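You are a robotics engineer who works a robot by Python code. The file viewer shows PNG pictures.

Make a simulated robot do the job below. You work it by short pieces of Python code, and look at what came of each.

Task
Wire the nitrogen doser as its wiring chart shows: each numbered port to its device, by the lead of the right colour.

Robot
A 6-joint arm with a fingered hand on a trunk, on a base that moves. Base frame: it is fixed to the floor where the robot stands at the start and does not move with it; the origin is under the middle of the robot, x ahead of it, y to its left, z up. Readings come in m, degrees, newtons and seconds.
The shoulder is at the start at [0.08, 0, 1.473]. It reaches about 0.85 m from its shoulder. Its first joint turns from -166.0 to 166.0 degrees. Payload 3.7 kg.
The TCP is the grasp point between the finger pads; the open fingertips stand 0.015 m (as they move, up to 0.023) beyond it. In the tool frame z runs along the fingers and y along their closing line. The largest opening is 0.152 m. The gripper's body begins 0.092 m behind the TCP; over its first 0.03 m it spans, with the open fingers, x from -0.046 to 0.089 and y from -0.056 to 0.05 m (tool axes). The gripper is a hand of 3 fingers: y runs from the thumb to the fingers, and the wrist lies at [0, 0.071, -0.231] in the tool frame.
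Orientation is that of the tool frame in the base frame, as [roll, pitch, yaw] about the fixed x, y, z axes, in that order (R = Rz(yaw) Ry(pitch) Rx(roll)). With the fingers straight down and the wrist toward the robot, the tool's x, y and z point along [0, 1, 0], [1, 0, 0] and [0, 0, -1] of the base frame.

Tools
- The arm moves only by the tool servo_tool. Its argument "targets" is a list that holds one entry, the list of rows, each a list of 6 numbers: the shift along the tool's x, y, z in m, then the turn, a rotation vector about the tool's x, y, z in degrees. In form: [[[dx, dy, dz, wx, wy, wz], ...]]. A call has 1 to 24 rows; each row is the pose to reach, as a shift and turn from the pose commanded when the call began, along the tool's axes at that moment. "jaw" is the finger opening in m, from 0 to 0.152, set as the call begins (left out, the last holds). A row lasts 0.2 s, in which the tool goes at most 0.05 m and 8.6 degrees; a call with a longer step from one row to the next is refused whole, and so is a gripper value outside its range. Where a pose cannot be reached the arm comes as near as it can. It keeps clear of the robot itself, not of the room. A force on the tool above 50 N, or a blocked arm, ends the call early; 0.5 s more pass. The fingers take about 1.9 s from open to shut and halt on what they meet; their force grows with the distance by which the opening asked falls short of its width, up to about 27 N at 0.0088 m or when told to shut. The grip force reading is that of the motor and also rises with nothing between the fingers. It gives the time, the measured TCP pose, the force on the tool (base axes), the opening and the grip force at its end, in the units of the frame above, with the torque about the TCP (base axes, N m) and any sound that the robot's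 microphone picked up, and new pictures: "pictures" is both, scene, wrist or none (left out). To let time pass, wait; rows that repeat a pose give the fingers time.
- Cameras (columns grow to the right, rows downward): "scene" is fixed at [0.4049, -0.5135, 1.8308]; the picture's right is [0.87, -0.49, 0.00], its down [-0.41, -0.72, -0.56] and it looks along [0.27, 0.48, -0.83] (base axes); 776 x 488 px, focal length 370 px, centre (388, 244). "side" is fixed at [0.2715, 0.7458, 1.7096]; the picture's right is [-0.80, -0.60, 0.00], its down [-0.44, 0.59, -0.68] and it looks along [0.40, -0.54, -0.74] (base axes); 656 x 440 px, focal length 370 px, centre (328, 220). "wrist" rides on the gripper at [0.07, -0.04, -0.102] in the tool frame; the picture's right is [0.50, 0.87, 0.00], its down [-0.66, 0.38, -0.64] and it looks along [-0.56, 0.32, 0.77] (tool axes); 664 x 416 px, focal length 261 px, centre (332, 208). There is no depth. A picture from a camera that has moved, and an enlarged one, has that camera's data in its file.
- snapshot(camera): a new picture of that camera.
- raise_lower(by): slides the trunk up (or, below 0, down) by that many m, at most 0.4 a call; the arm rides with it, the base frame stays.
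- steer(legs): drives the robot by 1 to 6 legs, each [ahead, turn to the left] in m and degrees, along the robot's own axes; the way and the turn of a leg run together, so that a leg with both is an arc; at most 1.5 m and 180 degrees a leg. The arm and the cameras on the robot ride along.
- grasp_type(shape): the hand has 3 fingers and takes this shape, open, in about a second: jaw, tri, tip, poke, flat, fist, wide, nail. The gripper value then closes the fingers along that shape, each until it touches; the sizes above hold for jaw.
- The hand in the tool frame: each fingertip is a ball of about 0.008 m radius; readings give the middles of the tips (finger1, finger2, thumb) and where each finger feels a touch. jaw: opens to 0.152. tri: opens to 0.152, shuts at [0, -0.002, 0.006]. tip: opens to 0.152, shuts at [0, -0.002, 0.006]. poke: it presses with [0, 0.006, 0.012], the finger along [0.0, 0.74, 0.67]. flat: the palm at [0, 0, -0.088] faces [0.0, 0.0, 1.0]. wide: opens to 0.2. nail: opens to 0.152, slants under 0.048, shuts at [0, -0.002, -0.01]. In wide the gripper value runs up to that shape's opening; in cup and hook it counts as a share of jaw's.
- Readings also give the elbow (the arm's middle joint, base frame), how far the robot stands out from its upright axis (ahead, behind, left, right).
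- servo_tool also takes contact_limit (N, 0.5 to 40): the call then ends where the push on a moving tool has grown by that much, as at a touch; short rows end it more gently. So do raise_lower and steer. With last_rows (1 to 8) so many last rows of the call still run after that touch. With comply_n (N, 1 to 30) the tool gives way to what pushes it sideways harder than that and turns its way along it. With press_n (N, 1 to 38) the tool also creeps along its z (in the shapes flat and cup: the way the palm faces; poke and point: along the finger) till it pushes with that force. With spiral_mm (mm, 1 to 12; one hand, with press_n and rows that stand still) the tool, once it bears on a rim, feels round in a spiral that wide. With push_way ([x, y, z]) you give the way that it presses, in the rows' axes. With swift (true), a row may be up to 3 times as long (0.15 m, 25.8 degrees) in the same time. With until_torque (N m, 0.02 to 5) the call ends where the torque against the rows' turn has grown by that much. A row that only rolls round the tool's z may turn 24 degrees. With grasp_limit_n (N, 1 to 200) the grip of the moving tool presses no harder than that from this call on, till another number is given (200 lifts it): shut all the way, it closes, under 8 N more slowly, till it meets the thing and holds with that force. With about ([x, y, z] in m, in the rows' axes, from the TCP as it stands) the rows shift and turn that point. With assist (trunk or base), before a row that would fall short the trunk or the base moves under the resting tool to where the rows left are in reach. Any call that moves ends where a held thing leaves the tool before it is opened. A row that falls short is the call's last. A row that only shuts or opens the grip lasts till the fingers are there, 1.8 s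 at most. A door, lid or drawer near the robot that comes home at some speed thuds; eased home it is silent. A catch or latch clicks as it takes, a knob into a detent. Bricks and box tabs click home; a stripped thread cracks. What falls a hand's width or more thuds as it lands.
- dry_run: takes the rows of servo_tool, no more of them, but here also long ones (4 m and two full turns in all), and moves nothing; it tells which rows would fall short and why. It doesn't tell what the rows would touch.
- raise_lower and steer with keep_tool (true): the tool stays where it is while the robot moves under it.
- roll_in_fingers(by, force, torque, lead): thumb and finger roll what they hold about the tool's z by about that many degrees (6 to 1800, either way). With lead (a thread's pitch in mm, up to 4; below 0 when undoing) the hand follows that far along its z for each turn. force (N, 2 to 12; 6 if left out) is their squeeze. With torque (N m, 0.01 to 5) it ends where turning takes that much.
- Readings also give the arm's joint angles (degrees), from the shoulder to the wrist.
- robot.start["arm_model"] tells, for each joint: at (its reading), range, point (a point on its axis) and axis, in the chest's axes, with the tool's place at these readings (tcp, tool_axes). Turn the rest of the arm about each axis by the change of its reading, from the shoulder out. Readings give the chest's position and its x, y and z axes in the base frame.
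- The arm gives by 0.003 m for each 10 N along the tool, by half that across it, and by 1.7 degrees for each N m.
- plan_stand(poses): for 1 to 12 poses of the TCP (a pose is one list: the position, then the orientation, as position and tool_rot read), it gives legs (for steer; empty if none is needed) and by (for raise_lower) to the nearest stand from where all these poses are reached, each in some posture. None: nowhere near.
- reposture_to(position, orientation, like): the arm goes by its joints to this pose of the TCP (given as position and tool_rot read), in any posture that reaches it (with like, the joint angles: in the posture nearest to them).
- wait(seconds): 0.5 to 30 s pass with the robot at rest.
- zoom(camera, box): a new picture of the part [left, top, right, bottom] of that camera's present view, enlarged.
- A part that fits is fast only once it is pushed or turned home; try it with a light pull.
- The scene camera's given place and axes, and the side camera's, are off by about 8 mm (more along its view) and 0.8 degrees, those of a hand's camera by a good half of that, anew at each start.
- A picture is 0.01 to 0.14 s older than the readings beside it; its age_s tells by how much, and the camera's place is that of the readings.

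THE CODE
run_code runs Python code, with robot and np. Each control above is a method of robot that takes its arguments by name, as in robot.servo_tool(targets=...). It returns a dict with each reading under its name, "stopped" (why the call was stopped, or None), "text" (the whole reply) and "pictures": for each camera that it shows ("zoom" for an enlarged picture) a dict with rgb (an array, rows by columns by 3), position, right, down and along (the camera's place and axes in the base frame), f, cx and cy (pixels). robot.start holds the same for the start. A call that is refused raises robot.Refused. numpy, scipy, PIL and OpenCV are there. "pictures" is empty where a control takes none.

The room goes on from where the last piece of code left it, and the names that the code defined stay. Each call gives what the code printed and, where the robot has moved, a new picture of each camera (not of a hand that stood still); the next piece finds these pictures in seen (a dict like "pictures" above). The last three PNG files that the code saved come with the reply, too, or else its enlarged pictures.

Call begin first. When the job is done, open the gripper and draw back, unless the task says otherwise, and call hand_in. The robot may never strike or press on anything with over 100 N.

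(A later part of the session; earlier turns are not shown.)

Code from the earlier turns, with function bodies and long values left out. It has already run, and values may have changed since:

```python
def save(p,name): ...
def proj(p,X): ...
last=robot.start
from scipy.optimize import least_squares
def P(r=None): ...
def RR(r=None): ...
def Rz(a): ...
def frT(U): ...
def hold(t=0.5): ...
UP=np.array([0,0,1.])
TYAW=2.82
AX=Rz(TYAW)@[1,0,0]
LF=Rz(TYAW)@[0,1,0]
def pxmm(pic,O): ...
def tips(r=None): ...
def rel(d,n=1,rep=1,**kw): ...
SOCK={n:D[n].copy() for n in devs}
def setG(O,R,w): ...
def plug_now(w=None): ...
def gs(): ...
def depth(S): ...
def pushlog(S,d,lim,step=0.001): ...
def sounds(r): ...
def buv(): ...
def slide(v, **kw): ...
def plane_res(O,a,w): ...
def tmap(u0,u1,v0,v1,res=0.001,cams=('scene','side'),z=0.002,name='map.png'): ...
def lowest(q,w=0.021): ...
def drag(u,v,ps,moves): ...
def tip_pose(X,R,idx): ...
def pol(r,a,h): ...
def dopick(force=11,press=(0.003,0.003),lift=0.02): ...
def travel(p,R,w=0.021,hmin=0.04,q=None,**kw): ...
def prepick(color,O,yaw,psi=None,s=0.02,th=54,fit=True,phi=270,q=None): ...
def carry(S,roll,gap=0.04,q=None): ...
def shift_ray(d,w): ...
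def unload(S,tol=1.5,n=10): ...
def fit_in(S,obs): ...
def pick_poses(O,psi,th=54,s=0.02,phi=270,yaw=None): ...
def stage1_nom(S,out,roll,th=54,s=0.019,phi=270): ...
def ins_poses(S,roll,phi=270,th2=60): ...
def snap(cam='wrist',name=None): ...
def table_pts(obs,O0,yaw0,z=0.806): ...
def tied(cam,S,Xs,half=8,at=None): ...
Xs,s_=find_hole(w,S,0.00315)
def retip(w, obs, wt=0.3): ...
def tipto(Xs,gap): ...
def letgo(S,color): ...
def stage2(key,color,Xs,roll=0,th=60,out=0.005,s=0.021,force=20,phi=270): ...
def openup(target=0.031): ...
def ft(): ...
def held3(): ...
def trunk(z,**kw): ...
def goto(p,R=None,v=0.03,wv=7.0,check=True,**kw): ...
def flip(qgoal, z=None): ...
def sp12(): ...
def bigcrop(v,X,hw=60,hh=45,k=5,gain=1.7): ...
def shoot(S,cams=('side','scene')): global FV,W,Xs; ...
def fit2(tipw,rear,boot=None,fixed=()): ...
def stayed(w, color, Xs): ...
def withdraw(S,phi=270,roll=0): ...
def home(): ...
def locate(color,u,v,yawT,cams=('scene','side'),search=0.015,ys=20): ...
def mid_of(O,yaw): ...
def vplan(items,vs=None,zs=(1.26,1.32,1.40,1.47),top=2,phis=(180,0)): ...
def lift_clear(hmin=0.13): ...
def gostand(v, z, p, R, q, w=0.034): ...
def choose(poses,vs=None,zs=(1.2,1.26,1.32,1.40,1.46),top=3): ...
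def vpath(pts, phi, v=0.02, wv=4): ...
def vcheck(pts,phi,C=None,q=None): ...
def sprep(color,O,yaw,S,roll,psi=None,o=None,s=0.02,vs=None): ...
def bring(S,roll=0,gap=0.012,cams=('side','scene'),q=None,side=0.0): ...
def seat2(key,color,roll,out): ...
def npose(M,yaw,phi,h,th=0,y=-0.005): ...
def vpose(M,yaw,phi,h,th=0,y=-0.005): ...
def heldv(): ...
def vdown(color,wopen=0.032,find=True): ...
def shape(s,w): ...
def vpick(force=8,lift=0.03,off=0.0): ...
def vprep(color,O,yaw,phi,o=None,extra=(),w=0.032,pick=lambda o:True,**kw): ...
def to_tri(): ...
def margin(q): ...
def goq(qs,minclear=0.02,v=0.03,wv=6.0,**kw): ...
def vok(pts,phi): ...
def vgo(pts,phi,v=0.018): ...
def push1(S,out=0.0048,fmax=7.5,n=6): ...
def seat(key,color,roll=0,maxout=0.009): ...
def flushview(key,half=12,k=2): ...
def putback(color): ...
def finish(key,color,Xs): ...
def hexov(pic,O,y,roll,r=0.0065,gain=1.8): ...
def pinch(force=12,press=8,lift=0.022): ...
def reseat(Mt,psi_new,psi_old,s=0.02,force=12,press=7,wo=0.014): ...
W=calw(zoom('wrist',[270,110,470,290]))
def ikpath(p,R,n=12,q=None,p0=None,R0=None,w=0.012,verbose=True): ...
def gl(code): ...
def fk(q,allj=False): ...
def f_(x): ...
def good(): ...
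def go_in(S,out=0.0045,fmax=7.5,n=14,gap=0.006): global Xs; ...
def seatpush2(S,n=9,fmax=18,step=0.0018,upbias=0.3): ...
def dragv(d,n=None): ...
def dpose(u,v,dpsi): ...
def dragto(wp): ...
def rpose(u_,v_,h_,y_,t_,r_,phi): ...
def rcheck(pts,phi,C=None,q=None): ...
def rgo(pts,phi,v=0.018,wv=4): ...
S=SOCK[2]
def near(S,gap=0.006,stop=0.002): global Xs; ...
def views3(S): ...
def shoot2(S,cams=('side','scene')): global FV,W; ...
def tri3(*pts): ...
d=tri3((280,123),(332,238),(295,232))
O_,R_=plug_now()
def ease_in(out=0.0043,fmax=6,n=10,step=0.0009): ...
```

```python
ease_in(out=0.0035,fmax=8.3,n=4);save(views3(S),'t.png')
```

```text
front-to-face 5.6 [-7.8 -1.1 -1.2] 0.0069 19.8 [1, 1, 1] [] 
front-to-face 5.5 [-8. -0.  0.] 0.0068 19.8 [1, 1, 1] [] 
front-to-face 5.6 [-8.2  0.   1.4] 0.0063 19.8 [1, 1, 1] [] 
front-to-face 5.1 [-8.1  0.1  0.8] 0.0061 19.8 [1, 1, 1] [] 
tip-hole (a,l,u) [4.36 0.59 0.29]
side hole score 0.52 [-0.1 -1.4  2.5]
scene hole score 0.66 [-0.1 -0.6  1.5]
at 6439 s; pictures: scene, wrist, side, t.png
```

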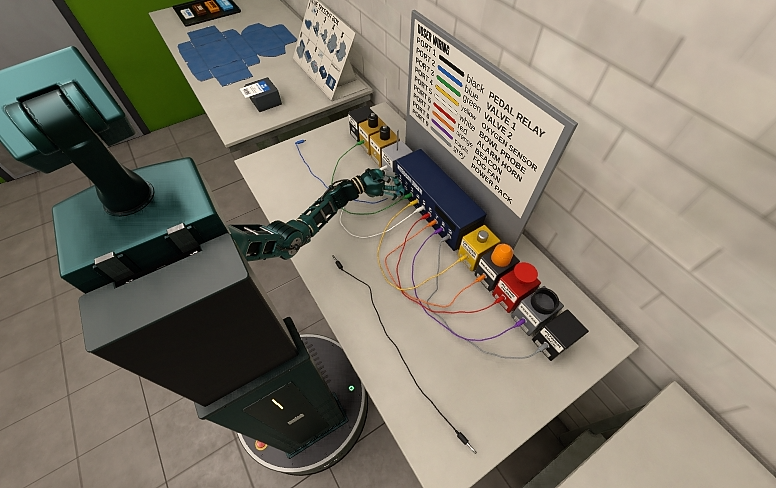

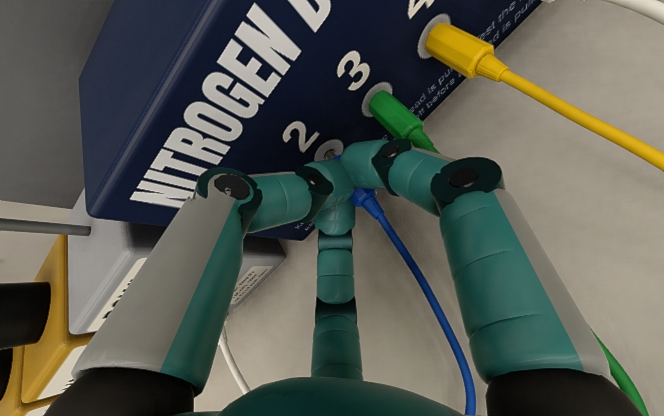

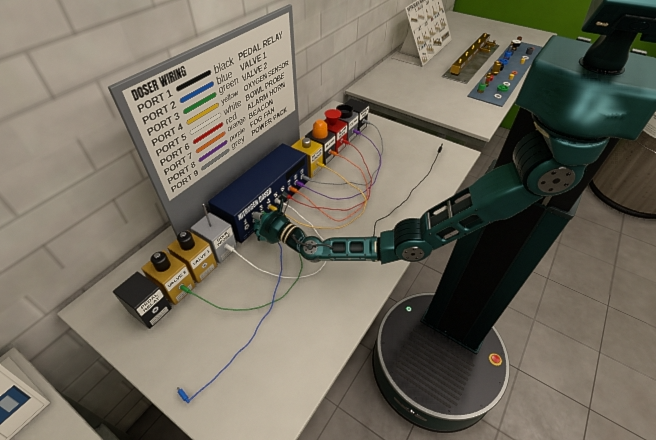

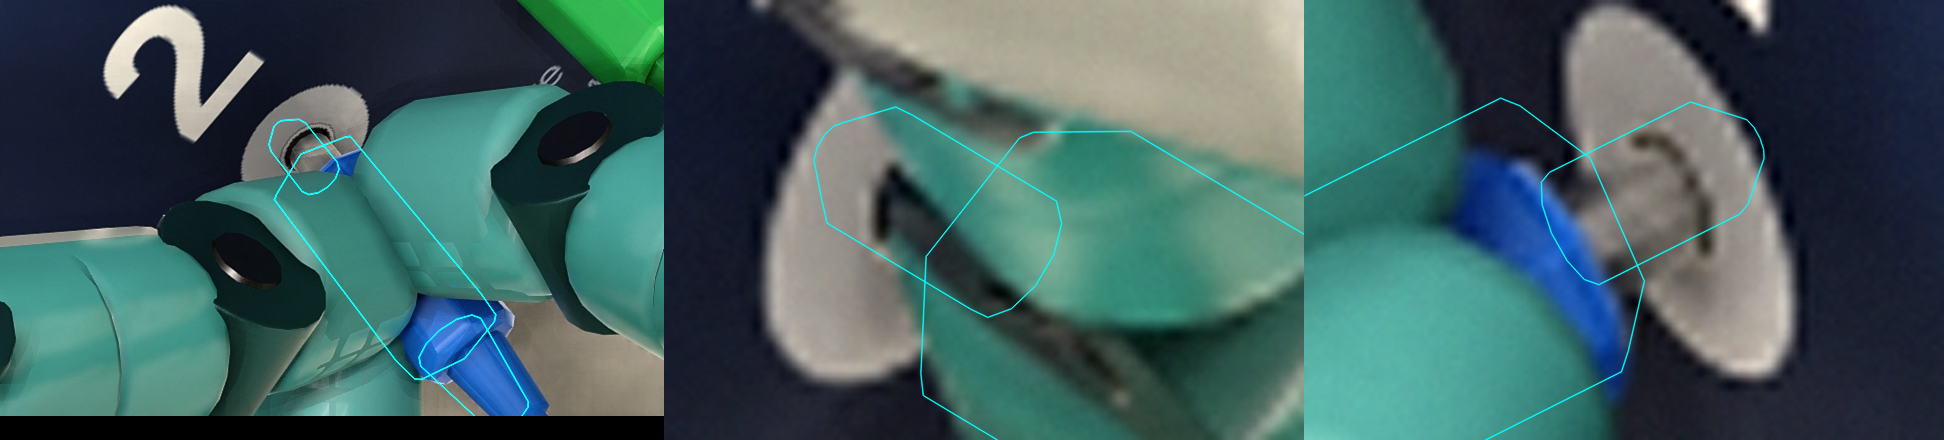

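```python
shoot2(S)
```

```text
side hole score 0.52 [-0.1 -1.3  2.4]
scene hole score 0.66 [-0.1 -0.6  1.5]
hole px [[300.0, 146.0], [265.0, 191.0], [374.0, 192.0]]
at 6439 s; pictures: v0.png, v1.png, v2.png
```

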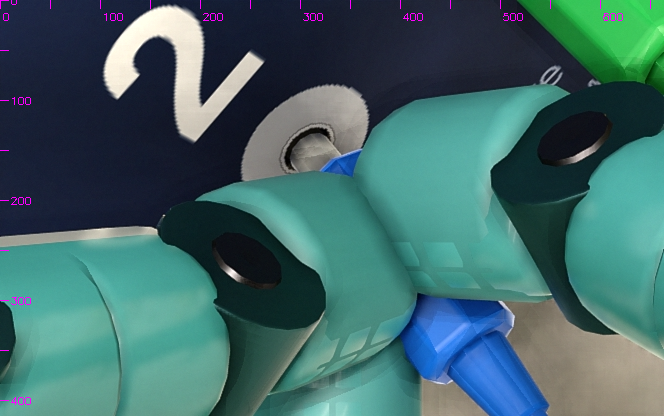

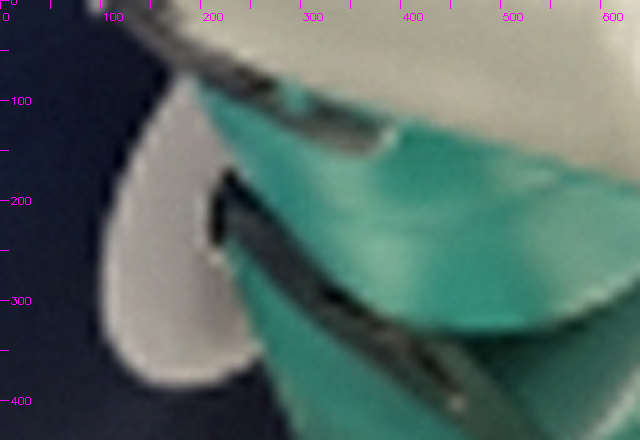

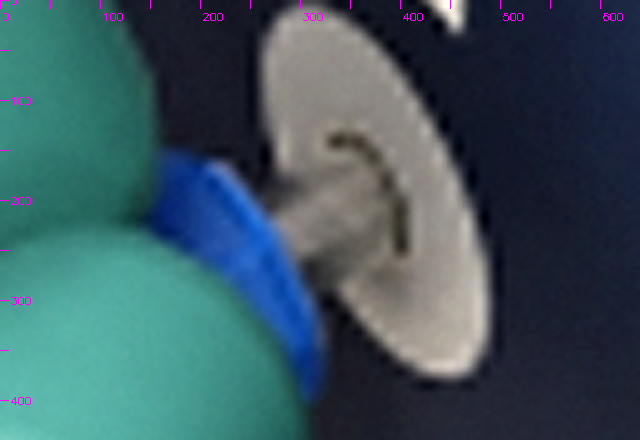

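```python
off=np.array([308,150])-proj(W,Xs)
for out in (0.005,0.0065,0.008):
    def ff(x):
        a=Rz(TYAW+x[0])@np.array([np.cos(np.radians(x[1])),0,np.sin(np.radians(x[1]))])
        return np.r_[proj(W,Xs-a*(out+0.028))+off-[467,337],(proj(W,Xs-a*(out+0.039))+off-[527,417])*0.6]
    s_=least_squares(ff,[0,0]);print(out,s_.x.round(1),s_.fun.round(1))
print(((tips()-Xs)@Rz(TYAW)*1000).round(1))
```

```text
0.005 [0.2 3. ] [-0.6  2.1  0.5 -2.8]
0.0065 [ 1.3 -1.9] [-0.4  2.3  0.3 -3. ]
0.008 [ 2.1 -5.7] [-0.2  2.6  0.  -3.4]
[[-23.5  -7.1   4.3]
 [-23.1  11.6  -2.3]
 [-23.4   5.    7. ]]
at 6439 s; pictures: none, as the robot has not moved
```

```python
ok=seat(2,'blue',-37,maxout=0.0078);print(ok)
```

```text
grip w 0.0057 gf 12.5 sep 19.8 touch [1, 1, 1] F [-0.4, 0.6, 0.7] 
grip w 0.0162 gf 0.1 sep 28.1 touch None F [0.5, 0.2, 0.2] 
grip w 0.0158 gf 0.0 sep 28.1 touch [0, 1, 0] F [0.1, 0.6, 0.5] 
grip w 0.0219 gf 0.0 sep 31.7 touch None F [0.0, 0.1, 0.3] 
out 8.5 score 0.45
False
at 6444 s; pictures: scene, wrist, side, t.png
```

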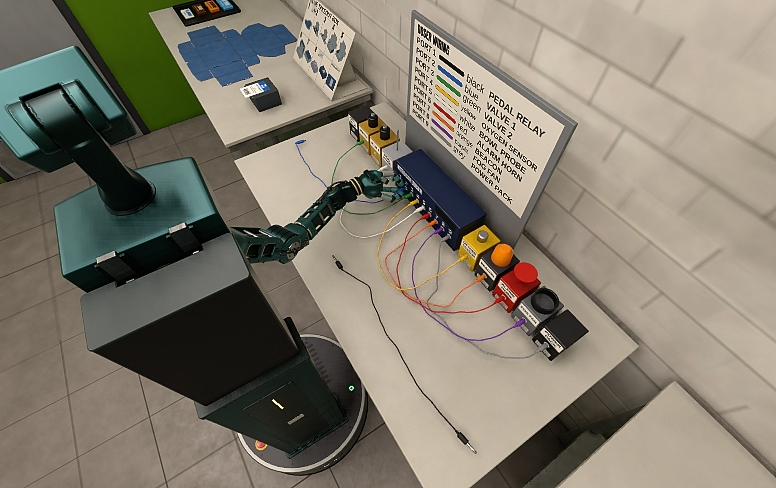

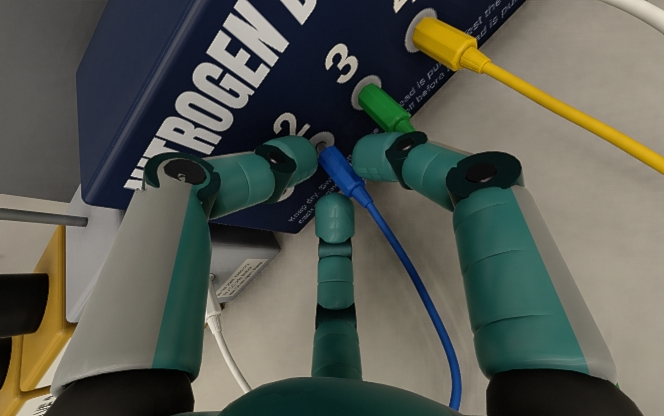

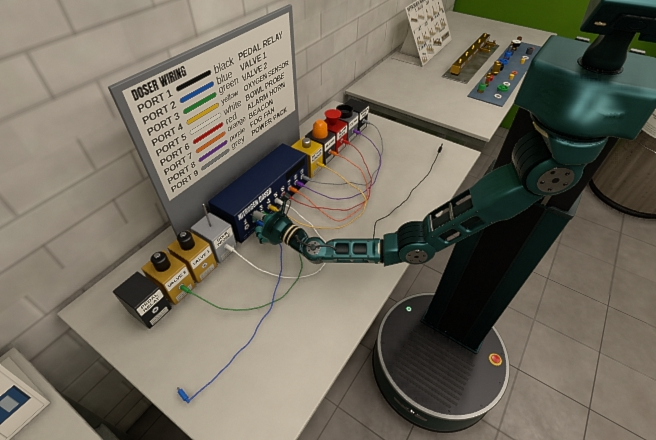

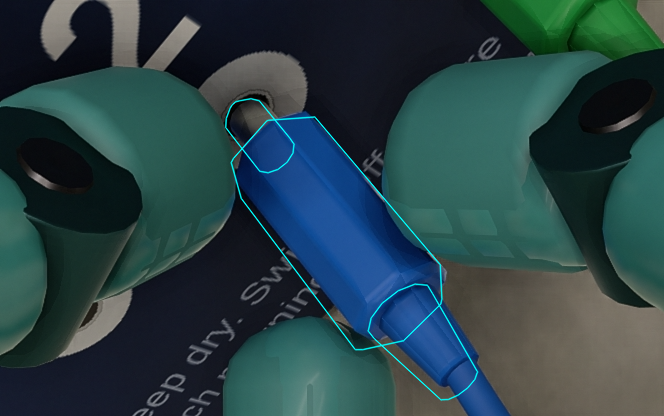

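```python
ok,im=seat2(2,'blue',-37,0.0065);print(ok);save(im,'t.png')
```

```text
clear (0.0104, 'doser', 12) (3.0, 7.4, 8.3)
grip w 0.0219 gf 0.1 sep 32.5 touch None F [0.4, 0.1, 0.4] 
grip w 0.0191 gf 7.6 sep 23.7 touch [1, 1, 1] F [0.3, 0.3, -0.3] 
grip w 0.0188 gf 20.3 sep 21.6 touch [1, 1, 1] F [1.4, -0.2, 0.6] 
[[-34.3, -10.4, 3.6], [-34.4, 5.5, -11.1], [-26.7, 4.8, 9.0]]
[-30.8  -0.1  -0. ] F [-3.8  1.1  0.6] w 0.0188 20.0 [1, 1, 1] [] 
[-30.8   0.3   0.4] F [-5.   0.7  0.7] w 0.0187 20.0 [1, 1, 1] [] 
[-29.6   1.3  -0.1] F [-7.8 -0.8  1.1] w 0.019 20.2 [1, 1, 1] [] 
[-28.7   1.5   0.5] F [-9.  -0.5 -0.1] w 0.0197 20.4 [1, 1, 1] [] 
[-27.5   3.1  -0.3] F [-11.3   0.4   1.3] w 0.0194 20.0 [1, 1, 1] [] 
[-25.4   1.3   0.4] F [-8.6  0.7  1.1] w 0.0195 20.0 [1, 1, 1] ['heard: snap'] 
press [-24.2   2.    0.8] [-10.9  -0.3   1. ] []
pull [-24.8   0.5   1.2] [ 2.1  0.7 -0.9]
grip w 0.0252 gf 0.1 sep 26.9 touch None F [-0.3, -0.7, -0.3] 
True
at 6466 s; pictures: scene, wrist, side, t.png
```

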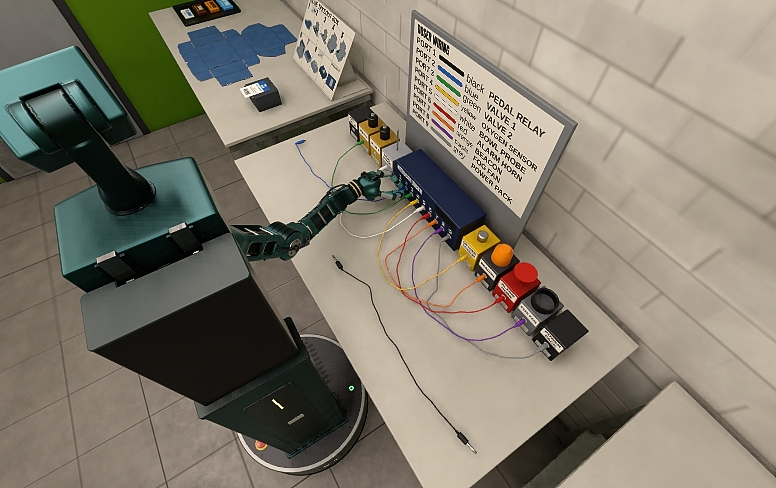

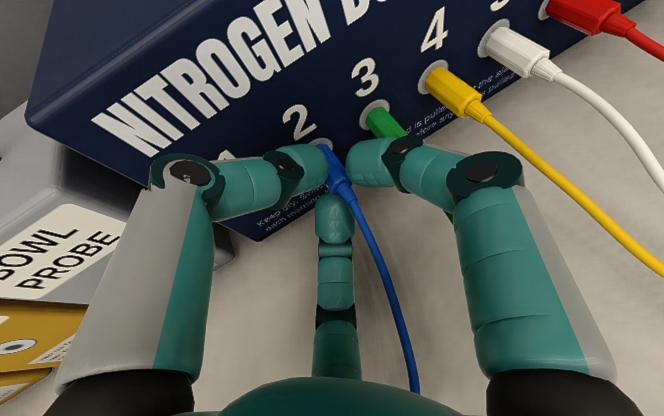

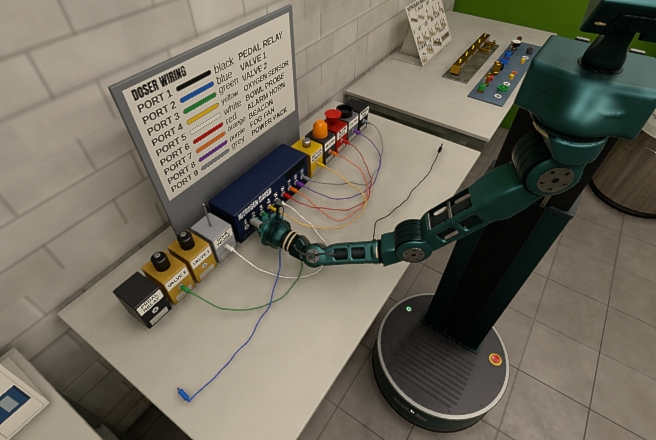

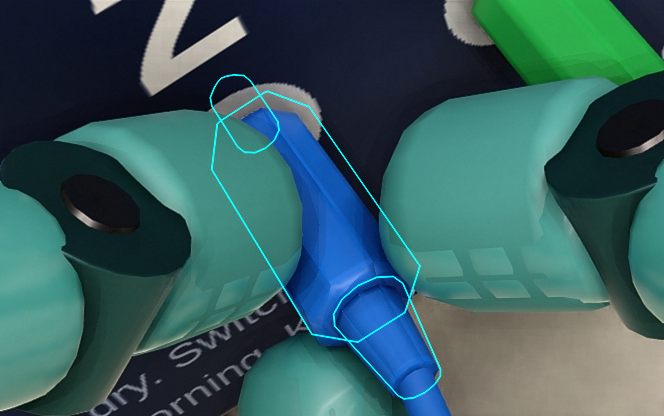

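```python
withdraw(Xs,270,-37); rel(UP*0.06-AX*0.05,n=4); home(); save(flushview(2),'t.png');tmap(-0.47,0.02,-0.1,0.65,res=0.0008)
```

```text
grip w 0.0261 gf 0.1 sep 38.5 touch None F [-1.0, -0.4, -0.5] 
F [-0.3, -0.1, 0.3] None
at 6483 s; pictures: scene, wrist, side, t.png, map.png
```

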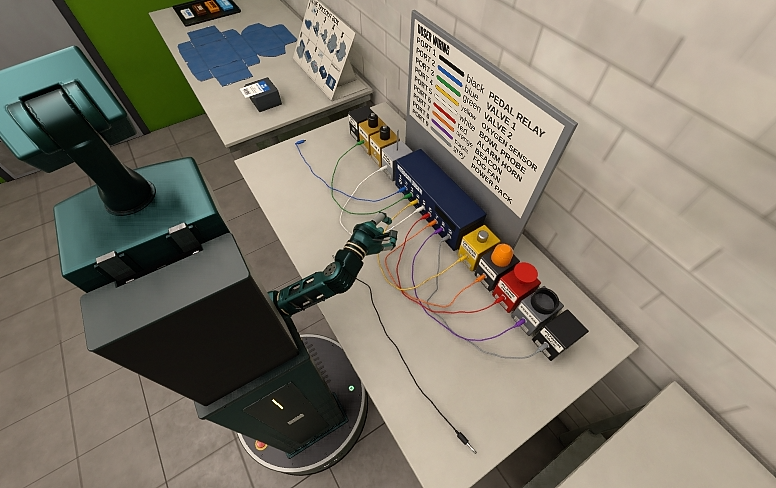

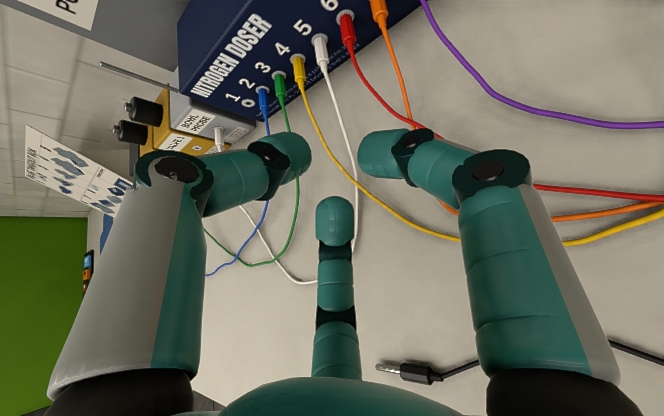

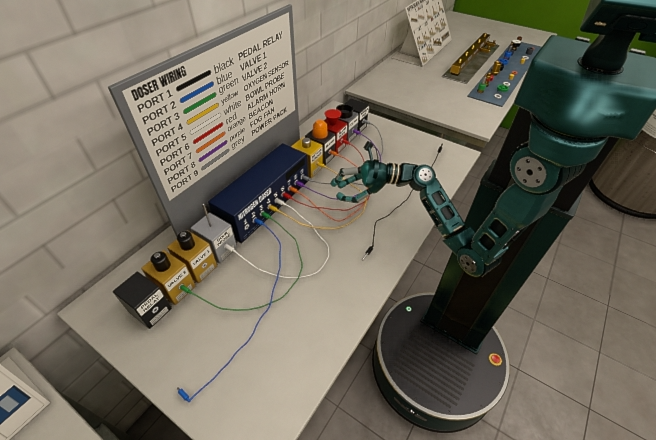

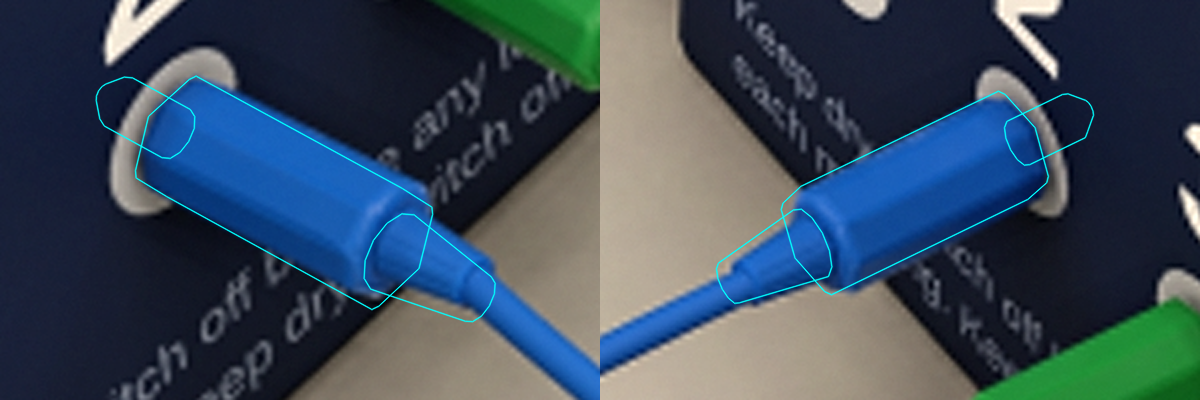

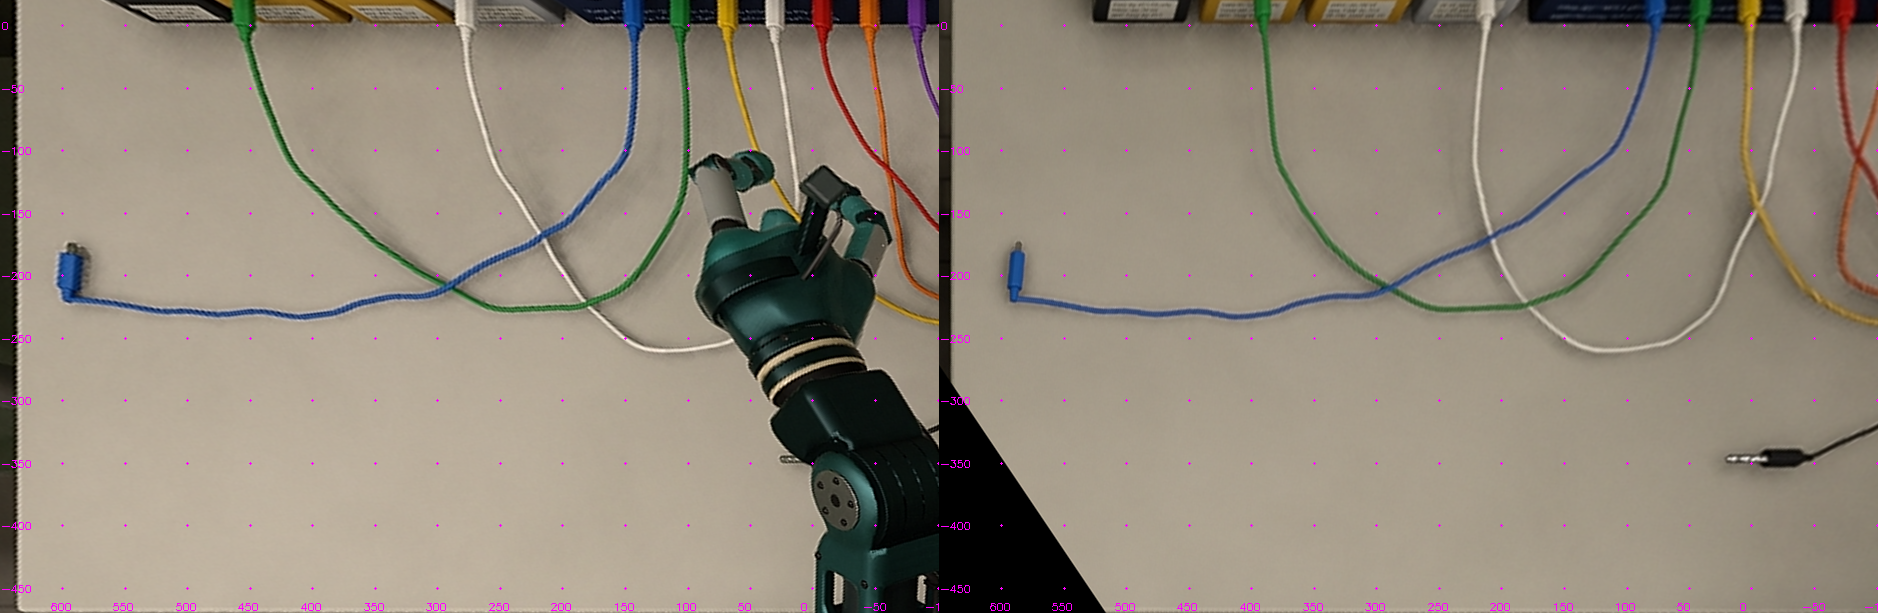

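```python
O,y,im0=locate('blue',-0.182,0.589,0)
ex=[vpose(frT([-0.33,0.57,0]),y,0,0.07)]
im=vprep('blue',O,y,0,extra=ex,w=0.032,pick=lambda o:o[7][0][6]>0 and o[7][0][0]<120,vs=[0.3,0.35],zs=(1.32,1.36));save(im,'t.png');print(buv(),last['joint angles'])
```

```text
scene [0.7199 0.7184 0.806 ] -0.4 0.34
side [0.7198 0.7174 0.806 ] -1.1 0.26
blue [-0.1847  0.5897  0.006 ] -0.4
(np.float64(21.1), np.float64(-0.671), 0.3, 1.36, 22, 0.1755) [ 72.  34.   0.  64.  38. -84. 110.]
base [-0.667  0.301 89.38 ] 
wrist fit [ 2.1 -2.2] -2.9 0.36
[-0.6673  0.3015 89.38  ] [73.1, 34.3, 0.0, 54.8, 38.6, -76.9, 104.9]
at 6501 s; pictures: scene, wrist, side, t.png
```

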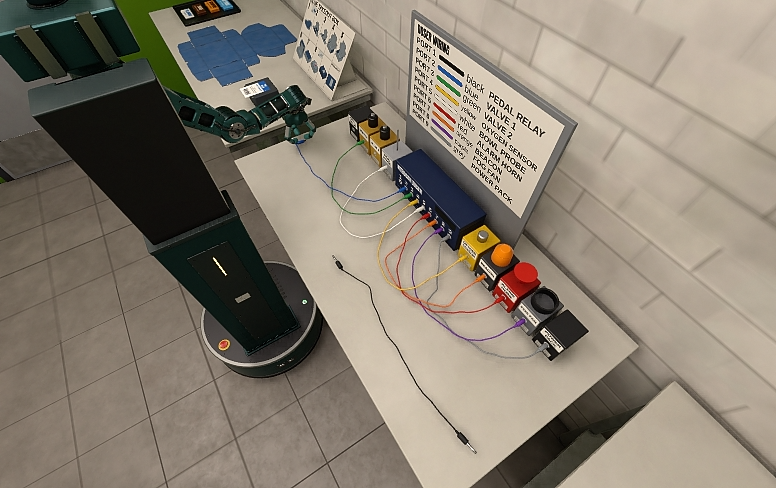

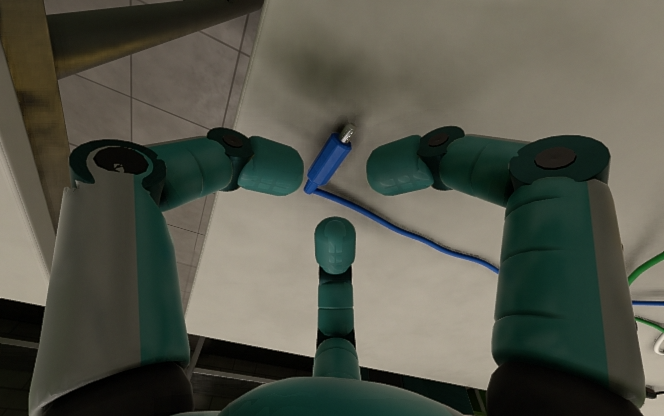

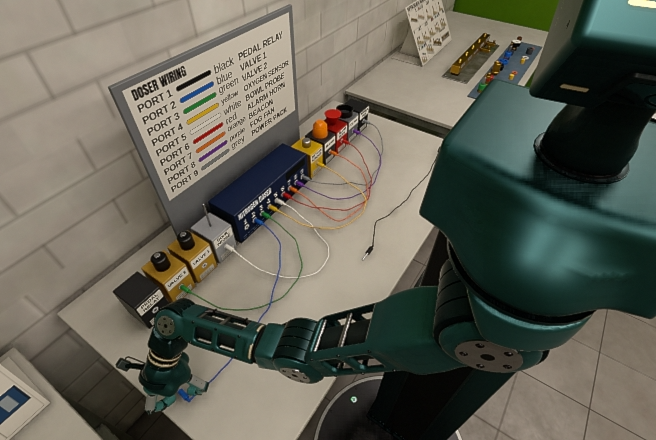

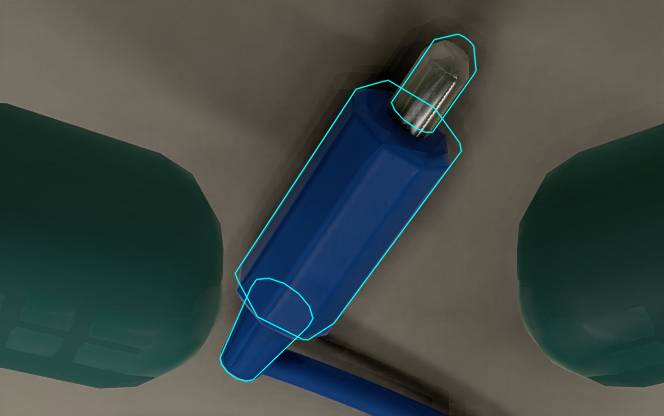

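```python
ok=vpick(force=9)
if ok: ok=vgo([(-0.24,0.55,0.07,-5,0),(-0.32,0.5,0.11,-5,0)],0,v=0.014)
if ok: slide(0.13,keep_tool=True);ok=heldv()
if ok: ok=vgo([(-0.41,0.43,0.12,0,0)],0,v=0.014)
if ok: slide(-0.04,keep_tool=True);ok=heldv()
if ok: ok=vgo([(-0.48,0.32,0.12,5,0)],0,v=0.014)
print(ok)
```

```text
w 0.0147 gf 8.9 F [-0.7, -0.1, 2.3] touch [1, 1, 1] [[12.5, 7.5, -12.0], [-8.4, 4.8, -11.0], [-0.7, -18.6, -10.2]] h [12.2 11.2 10.3]
w 0.0141 gf 9.0 F [-0.3, -0.6, 0.1] touch [1, 1, 1] [[11.4, 6.7, -13.0], [-7.2, 4.8, -10.7], [-0.7, -18.6, -10.2]] h [42.6 40.3 39.7]
(-0.24, 0.55, 0.07) F [0.1, 0.1, -1.1] gf 9.2 [76, 23, 0, 81, 38, -90, 113]
(-0.32, 0.5, 0.11) F [-0.2, -0.6, -1.1] gf 8.9 [82, 10, 0, 110, 40, -105, 119]
base [-0.659  0.128 90.98 ] 
(-0.41, 0.43, 0.12) F [-1.2, -0.2, 0.4] gf 8.9 [61, 4, 0, 121, 34, -100, 134]
base [-0.668 -0.043 87.68 ] 
(-0.48, 0.32, 0.12) F [0.0, 0.8, -0.8] gf 9.0 [41, 2, 0, 124, 28, -95, 142]
True
at 6526 s; pictures: scene, wrist, side
```

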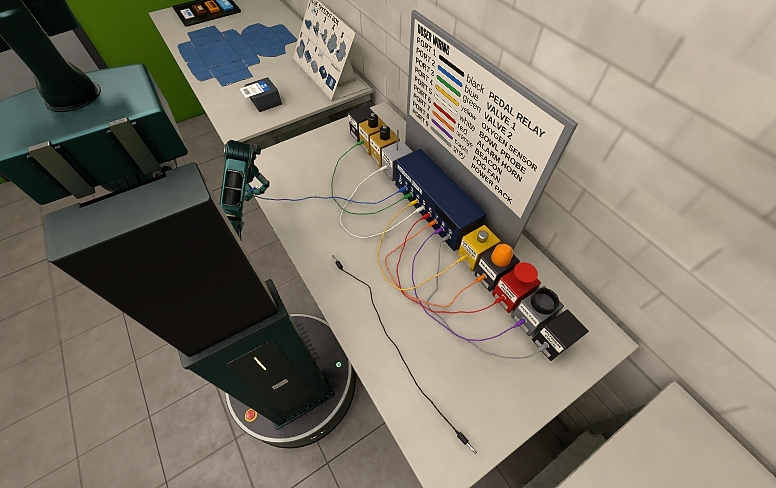

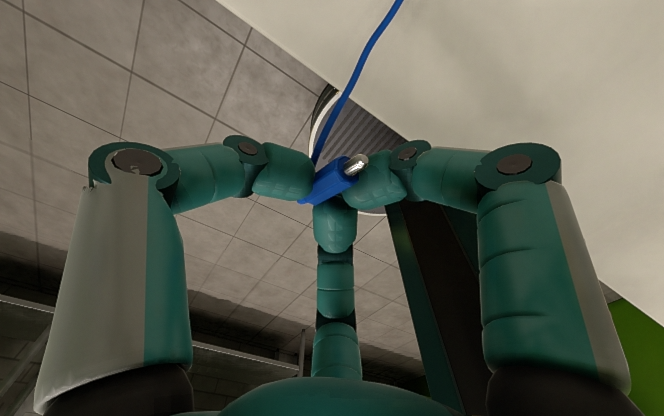

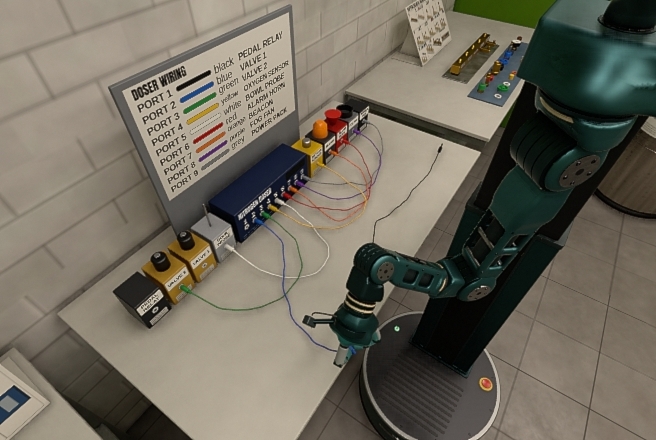

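```python
slide(-0.25,keep_tool=True);ok=heldv()
if ok: ok=vgo([(-0.515,0.22,0.12,8,0),(-0.535,0.12,0.12,8,0)],0,v=0.012)
ft();tmap(-0.47,0.02,-0.1,0.65,res=0.0008)
```

```text
base [-0.671 -0.246 90.98 ] 
(-0.515, 0.22, 0.12) F [0.2, 0.7, 0.2] gf 8.8 [28, 13, 0, 109, 22, -87, 151]
(-0.535, 0.12, 0.12) F [0.6, -0.4, 0.7] gf 8.8 [35, -2, 0, 128, 25, -93, 147]
w 0.013 gf 8.8 F [0.6, -0.4, 0.7] touch [1, 1, 1] [[11.6, 7.8, -11.0], [-7.2, 4.2, -9.8], [0.2, -19.3, -9.2]] h [119.3 118.1 117.4]
at 6537 s; pictures: scene, wrist, side, map.png
```

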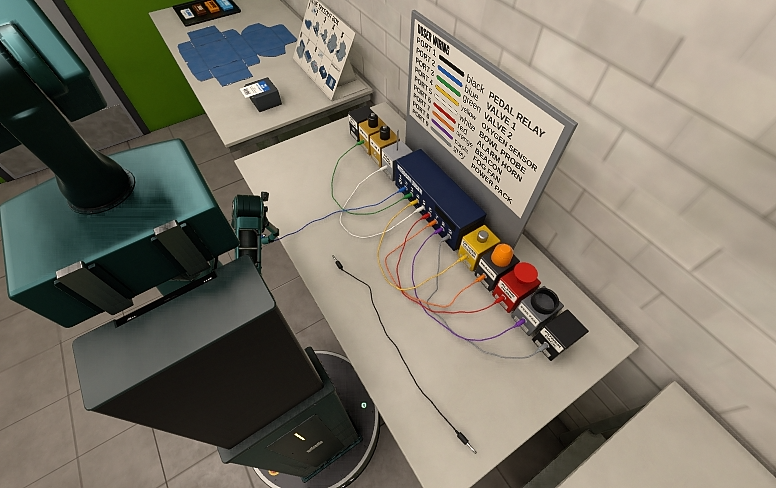

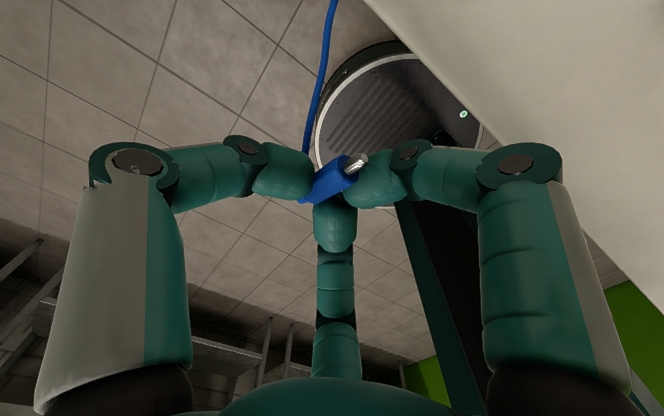

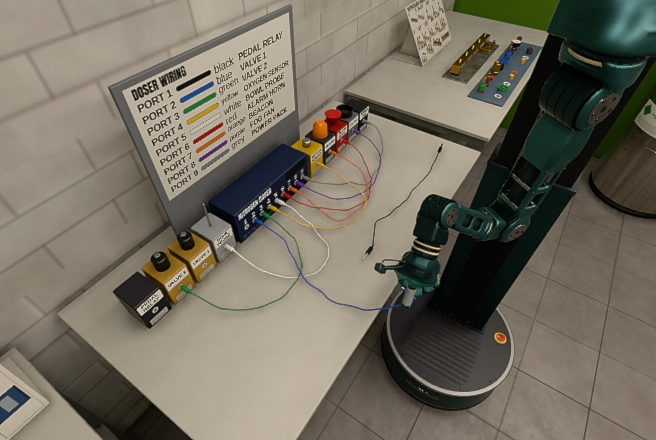

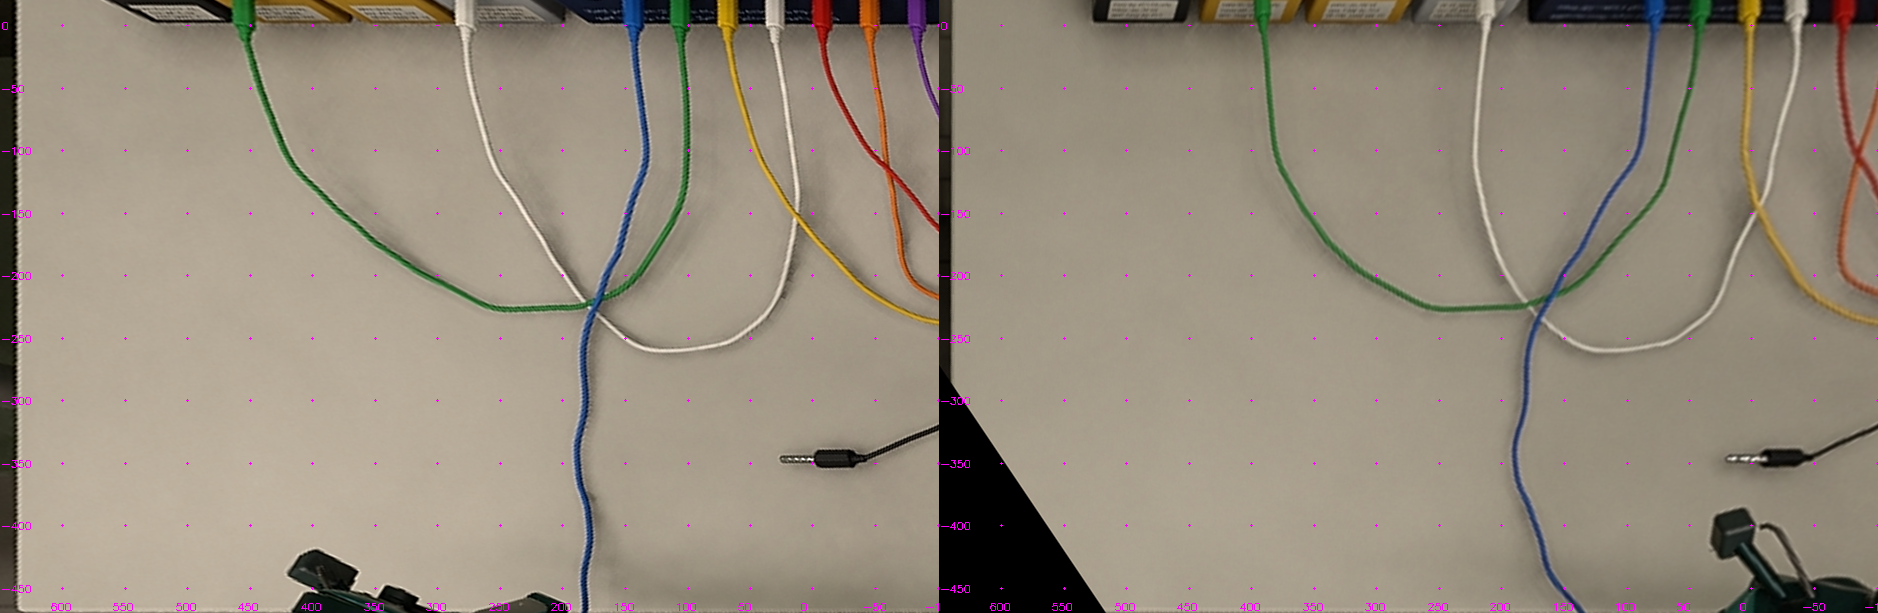

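```python
ok=vgo([(-0.45,0.18,0.10,5,0),(-0.38,0.25,0.09,0,0)],0,v=0.014)
if ok: slide(0.08,keep_tool=True);ok=heldv()
if ok: trunk(1.32,keep_tool=True)
pts=[(-0.3,0.31,0.08,0,0),(-0.2,0.322,0.06,0,6),(-0.145,0.32,0.04,0,10),(-0.11,0.318,0.026,0,10)];vcheck(pts,0)
if ok: ok=vgo(pts,0,v=0.012)
ft()
```

```text
(-0.45, 0.18, 0.1) F [0.0, -0.6, -0.1] gf 9.2 [41, 11, 0, 106, 27, -87, 141]
(-0.38, 0.25, 0.09) F [-0.2, 0.4, -0.6] gf 9.5 [41, 26, 0, 80, 25, -75, 141]
base [-0.657  0.081 89.08 ] 
(-0.3, 0.31, 0.08) [77, 15, 0, 105, 41, -105, 118] err 0.0000 margin 10 (0.1441, 'table')
(-0.2, 0.322, 0.06) [78, 26, 0, 81, 38, -92, 106] err 0.0000 margin 23 (0.129, 'devL')
(-0.145, 0.32, 0.04) [79, 34, 0, 64, 38, -82, 96] err 0.0000 margin 33 (0.079, 'devL')
(-0.11, 0.318, 0.026) [80, 43, 0, 43, 40, -73, 88] err 0.0000 margin 41 (0.0414, 'devL')
(-0.3, 0.31, 0.08) F [-0.2, 0.0, 0.1] gf 8.9 [77, 15, 0, 104, 40, -105, 118]
(-0.2, 0.322, 0.06) F [0.6, 0.5, -0.3] gf 8.7 [78, 26, 0, 81, 38, -92, 106]
(-0.145, 0.32, 0.04) F [0.2, -0.2, 0.3] gf 9.1 [79, 33, 0, 65, 38, -82, 97]
(-0.11, 0.318, 0.026) F [-0.3, 0.1, -0.1] gf 8.7 [80, 42, 0, 44, 40, -74, 88]
w 0.013 gf 8.7 F [-0.3, 0.1, -0.1] touch [1, 1, 1] [[11.0, 6.9, -12.6], [-7.2, 4.2, -9.8], [0.2, -19.3, -9.2]] h [30.4 24.5 25.2]
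at 6559 s; pictures: scene, wrist, side
```

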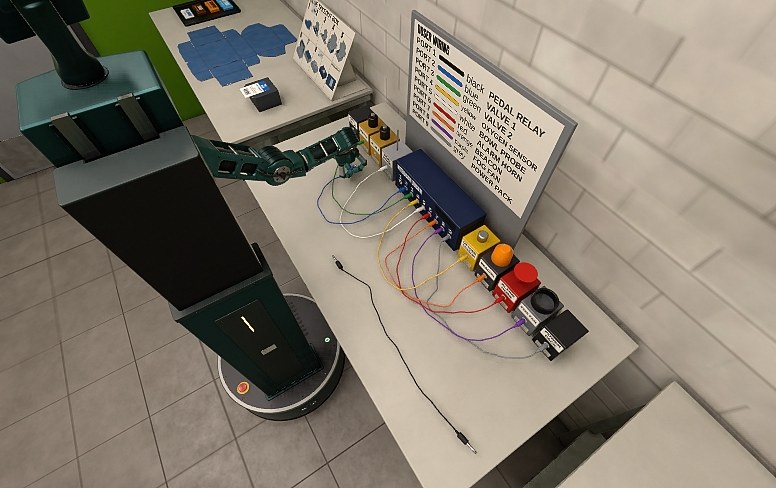

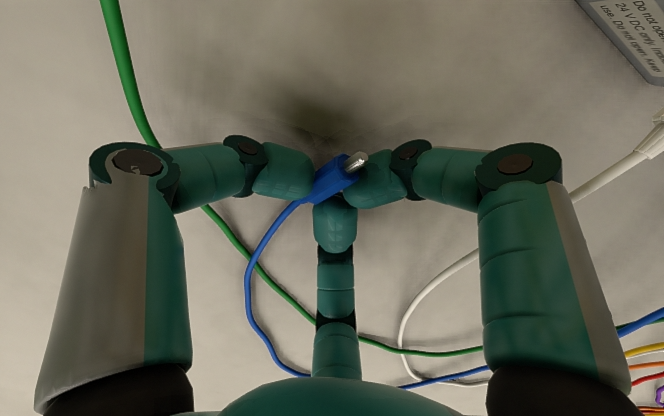

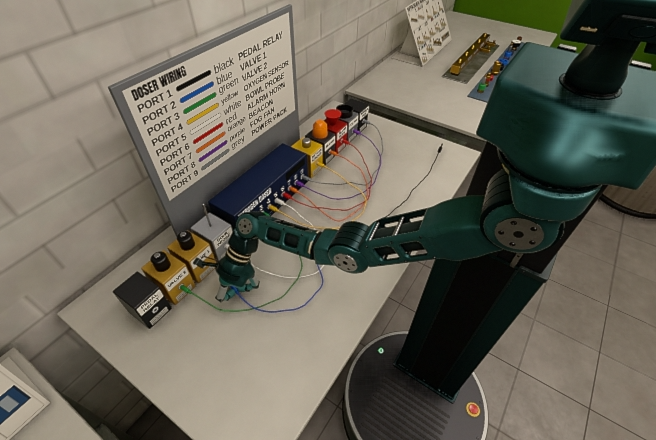

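```python
O,y,im=vdown('blue');save(im,'t.png')
```

```text
down [19.  13.2 14.8] True
grip w 0.0314 gf 0.1 sep 42.7 touch None F [1.2, 0.0, 1.6] 
blue [-0.0895  0.3218  0.006 ] -2.0 0.33
at 6566 s; pictures: scene, wrist, side, t.png
```

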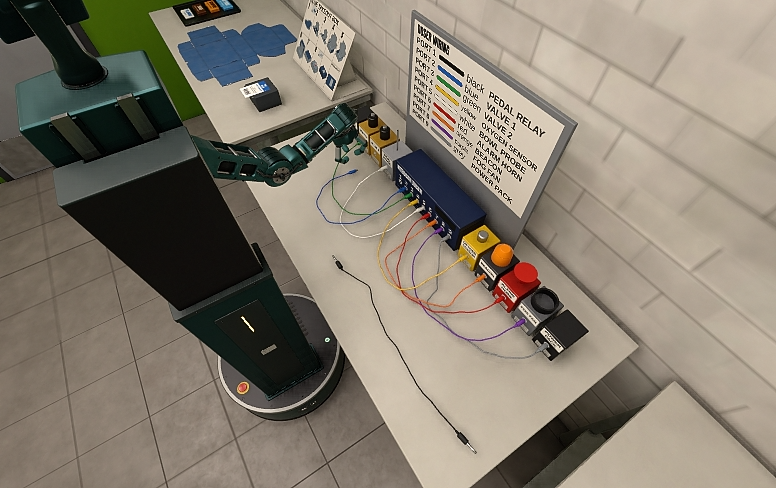

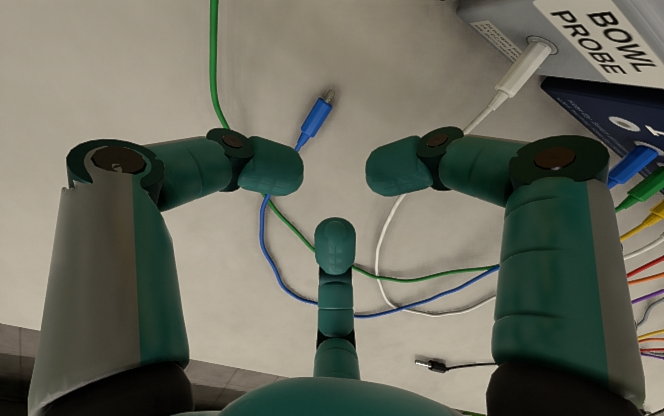

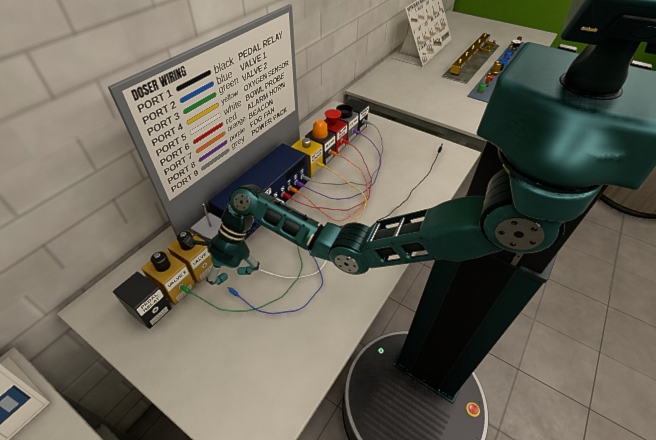

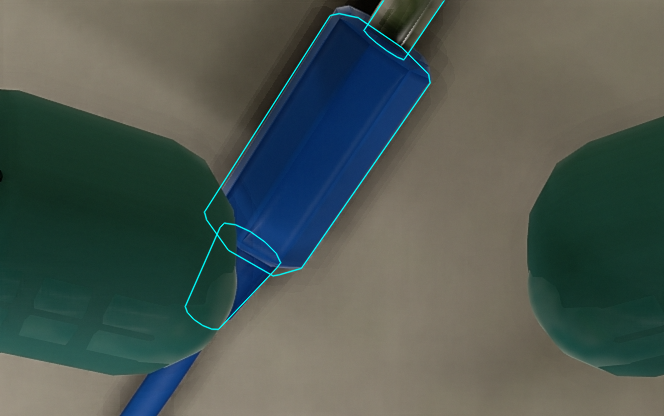

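```python
S=SOCK['valve1'];to_tri();im=sprep('blue',O,y,S,0,psi=y+2,s=0.0215,vs=[0.0,-0.05,buv()[1]]);save(im,'t.png');print(buv(),last['chest position'])
if pinch(): print(bring(S,0,cams=('side','scene')))
```

```text
(np.float64(26.2), np.float64(-0.657), -0.05, 1.2, 30, 0.0443, 0.0084) [  45.   26.   82.  -78.  -48. -112.] [  53.   36.   54. -107.  -38.  -76.]
(np.float64(26.1), np.float64(-0.657), 0.0, 1.26, 26, 0.0443, 0.0084) [  50.   19.   81.  -85.  -42. -100.] [  58.   32.   47. -122.  -37.  -58.]
(np.float64(22.6), np.float64(-0.657), 0.0, 1.2, 26, 0.038, 0.0084) [  50.   21.   92.  -72.  -44. -118.] [  58.   29.   65. -101.  -31.  -83.]
base [-0.663 -0.054 87.18 ] 
wrist fit: moved(a,l) [ 1.6 -1.6] yaw -2.0 score 0.3
[44.3, 26.5, 0.0, 71.3, -88.0, -46.2, -96.9]
[-0.6631 -0.0535 87.18  ] [0.2727, 0.0525, 1.2012]
w 0.0163 gf 0.0 F [-1.6, -0.2, 6.6] touch [1, 1, 0] [[14.7, 7.2, 5.8], [-14.4, 8.1, 6.0], [0.3, -17.2, 6.2]] h [ 9.8  8.7 29.3]
w 0.003 gf 11.6 F [1.7, 0.3, 7.9] touch [1, 1, 1] [[11.2, 7.1, 5.1], [-10.6, 6.1, 5.1], [0.4, -3.5, 6.0]] h [ 8.   8.7 16.1]
w 0.0025 gf 12.2 F [-0.9, 0.2, 0.5] touch [1, 1, 0] [[9.5, 5.6, 5.9], [-9.5, 5.7, 5.5], [0.3, 0.1, 4.2]] h [27.  27.  32.4]
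at 6597 s; pictures: scene, wrist, side, t.png
```

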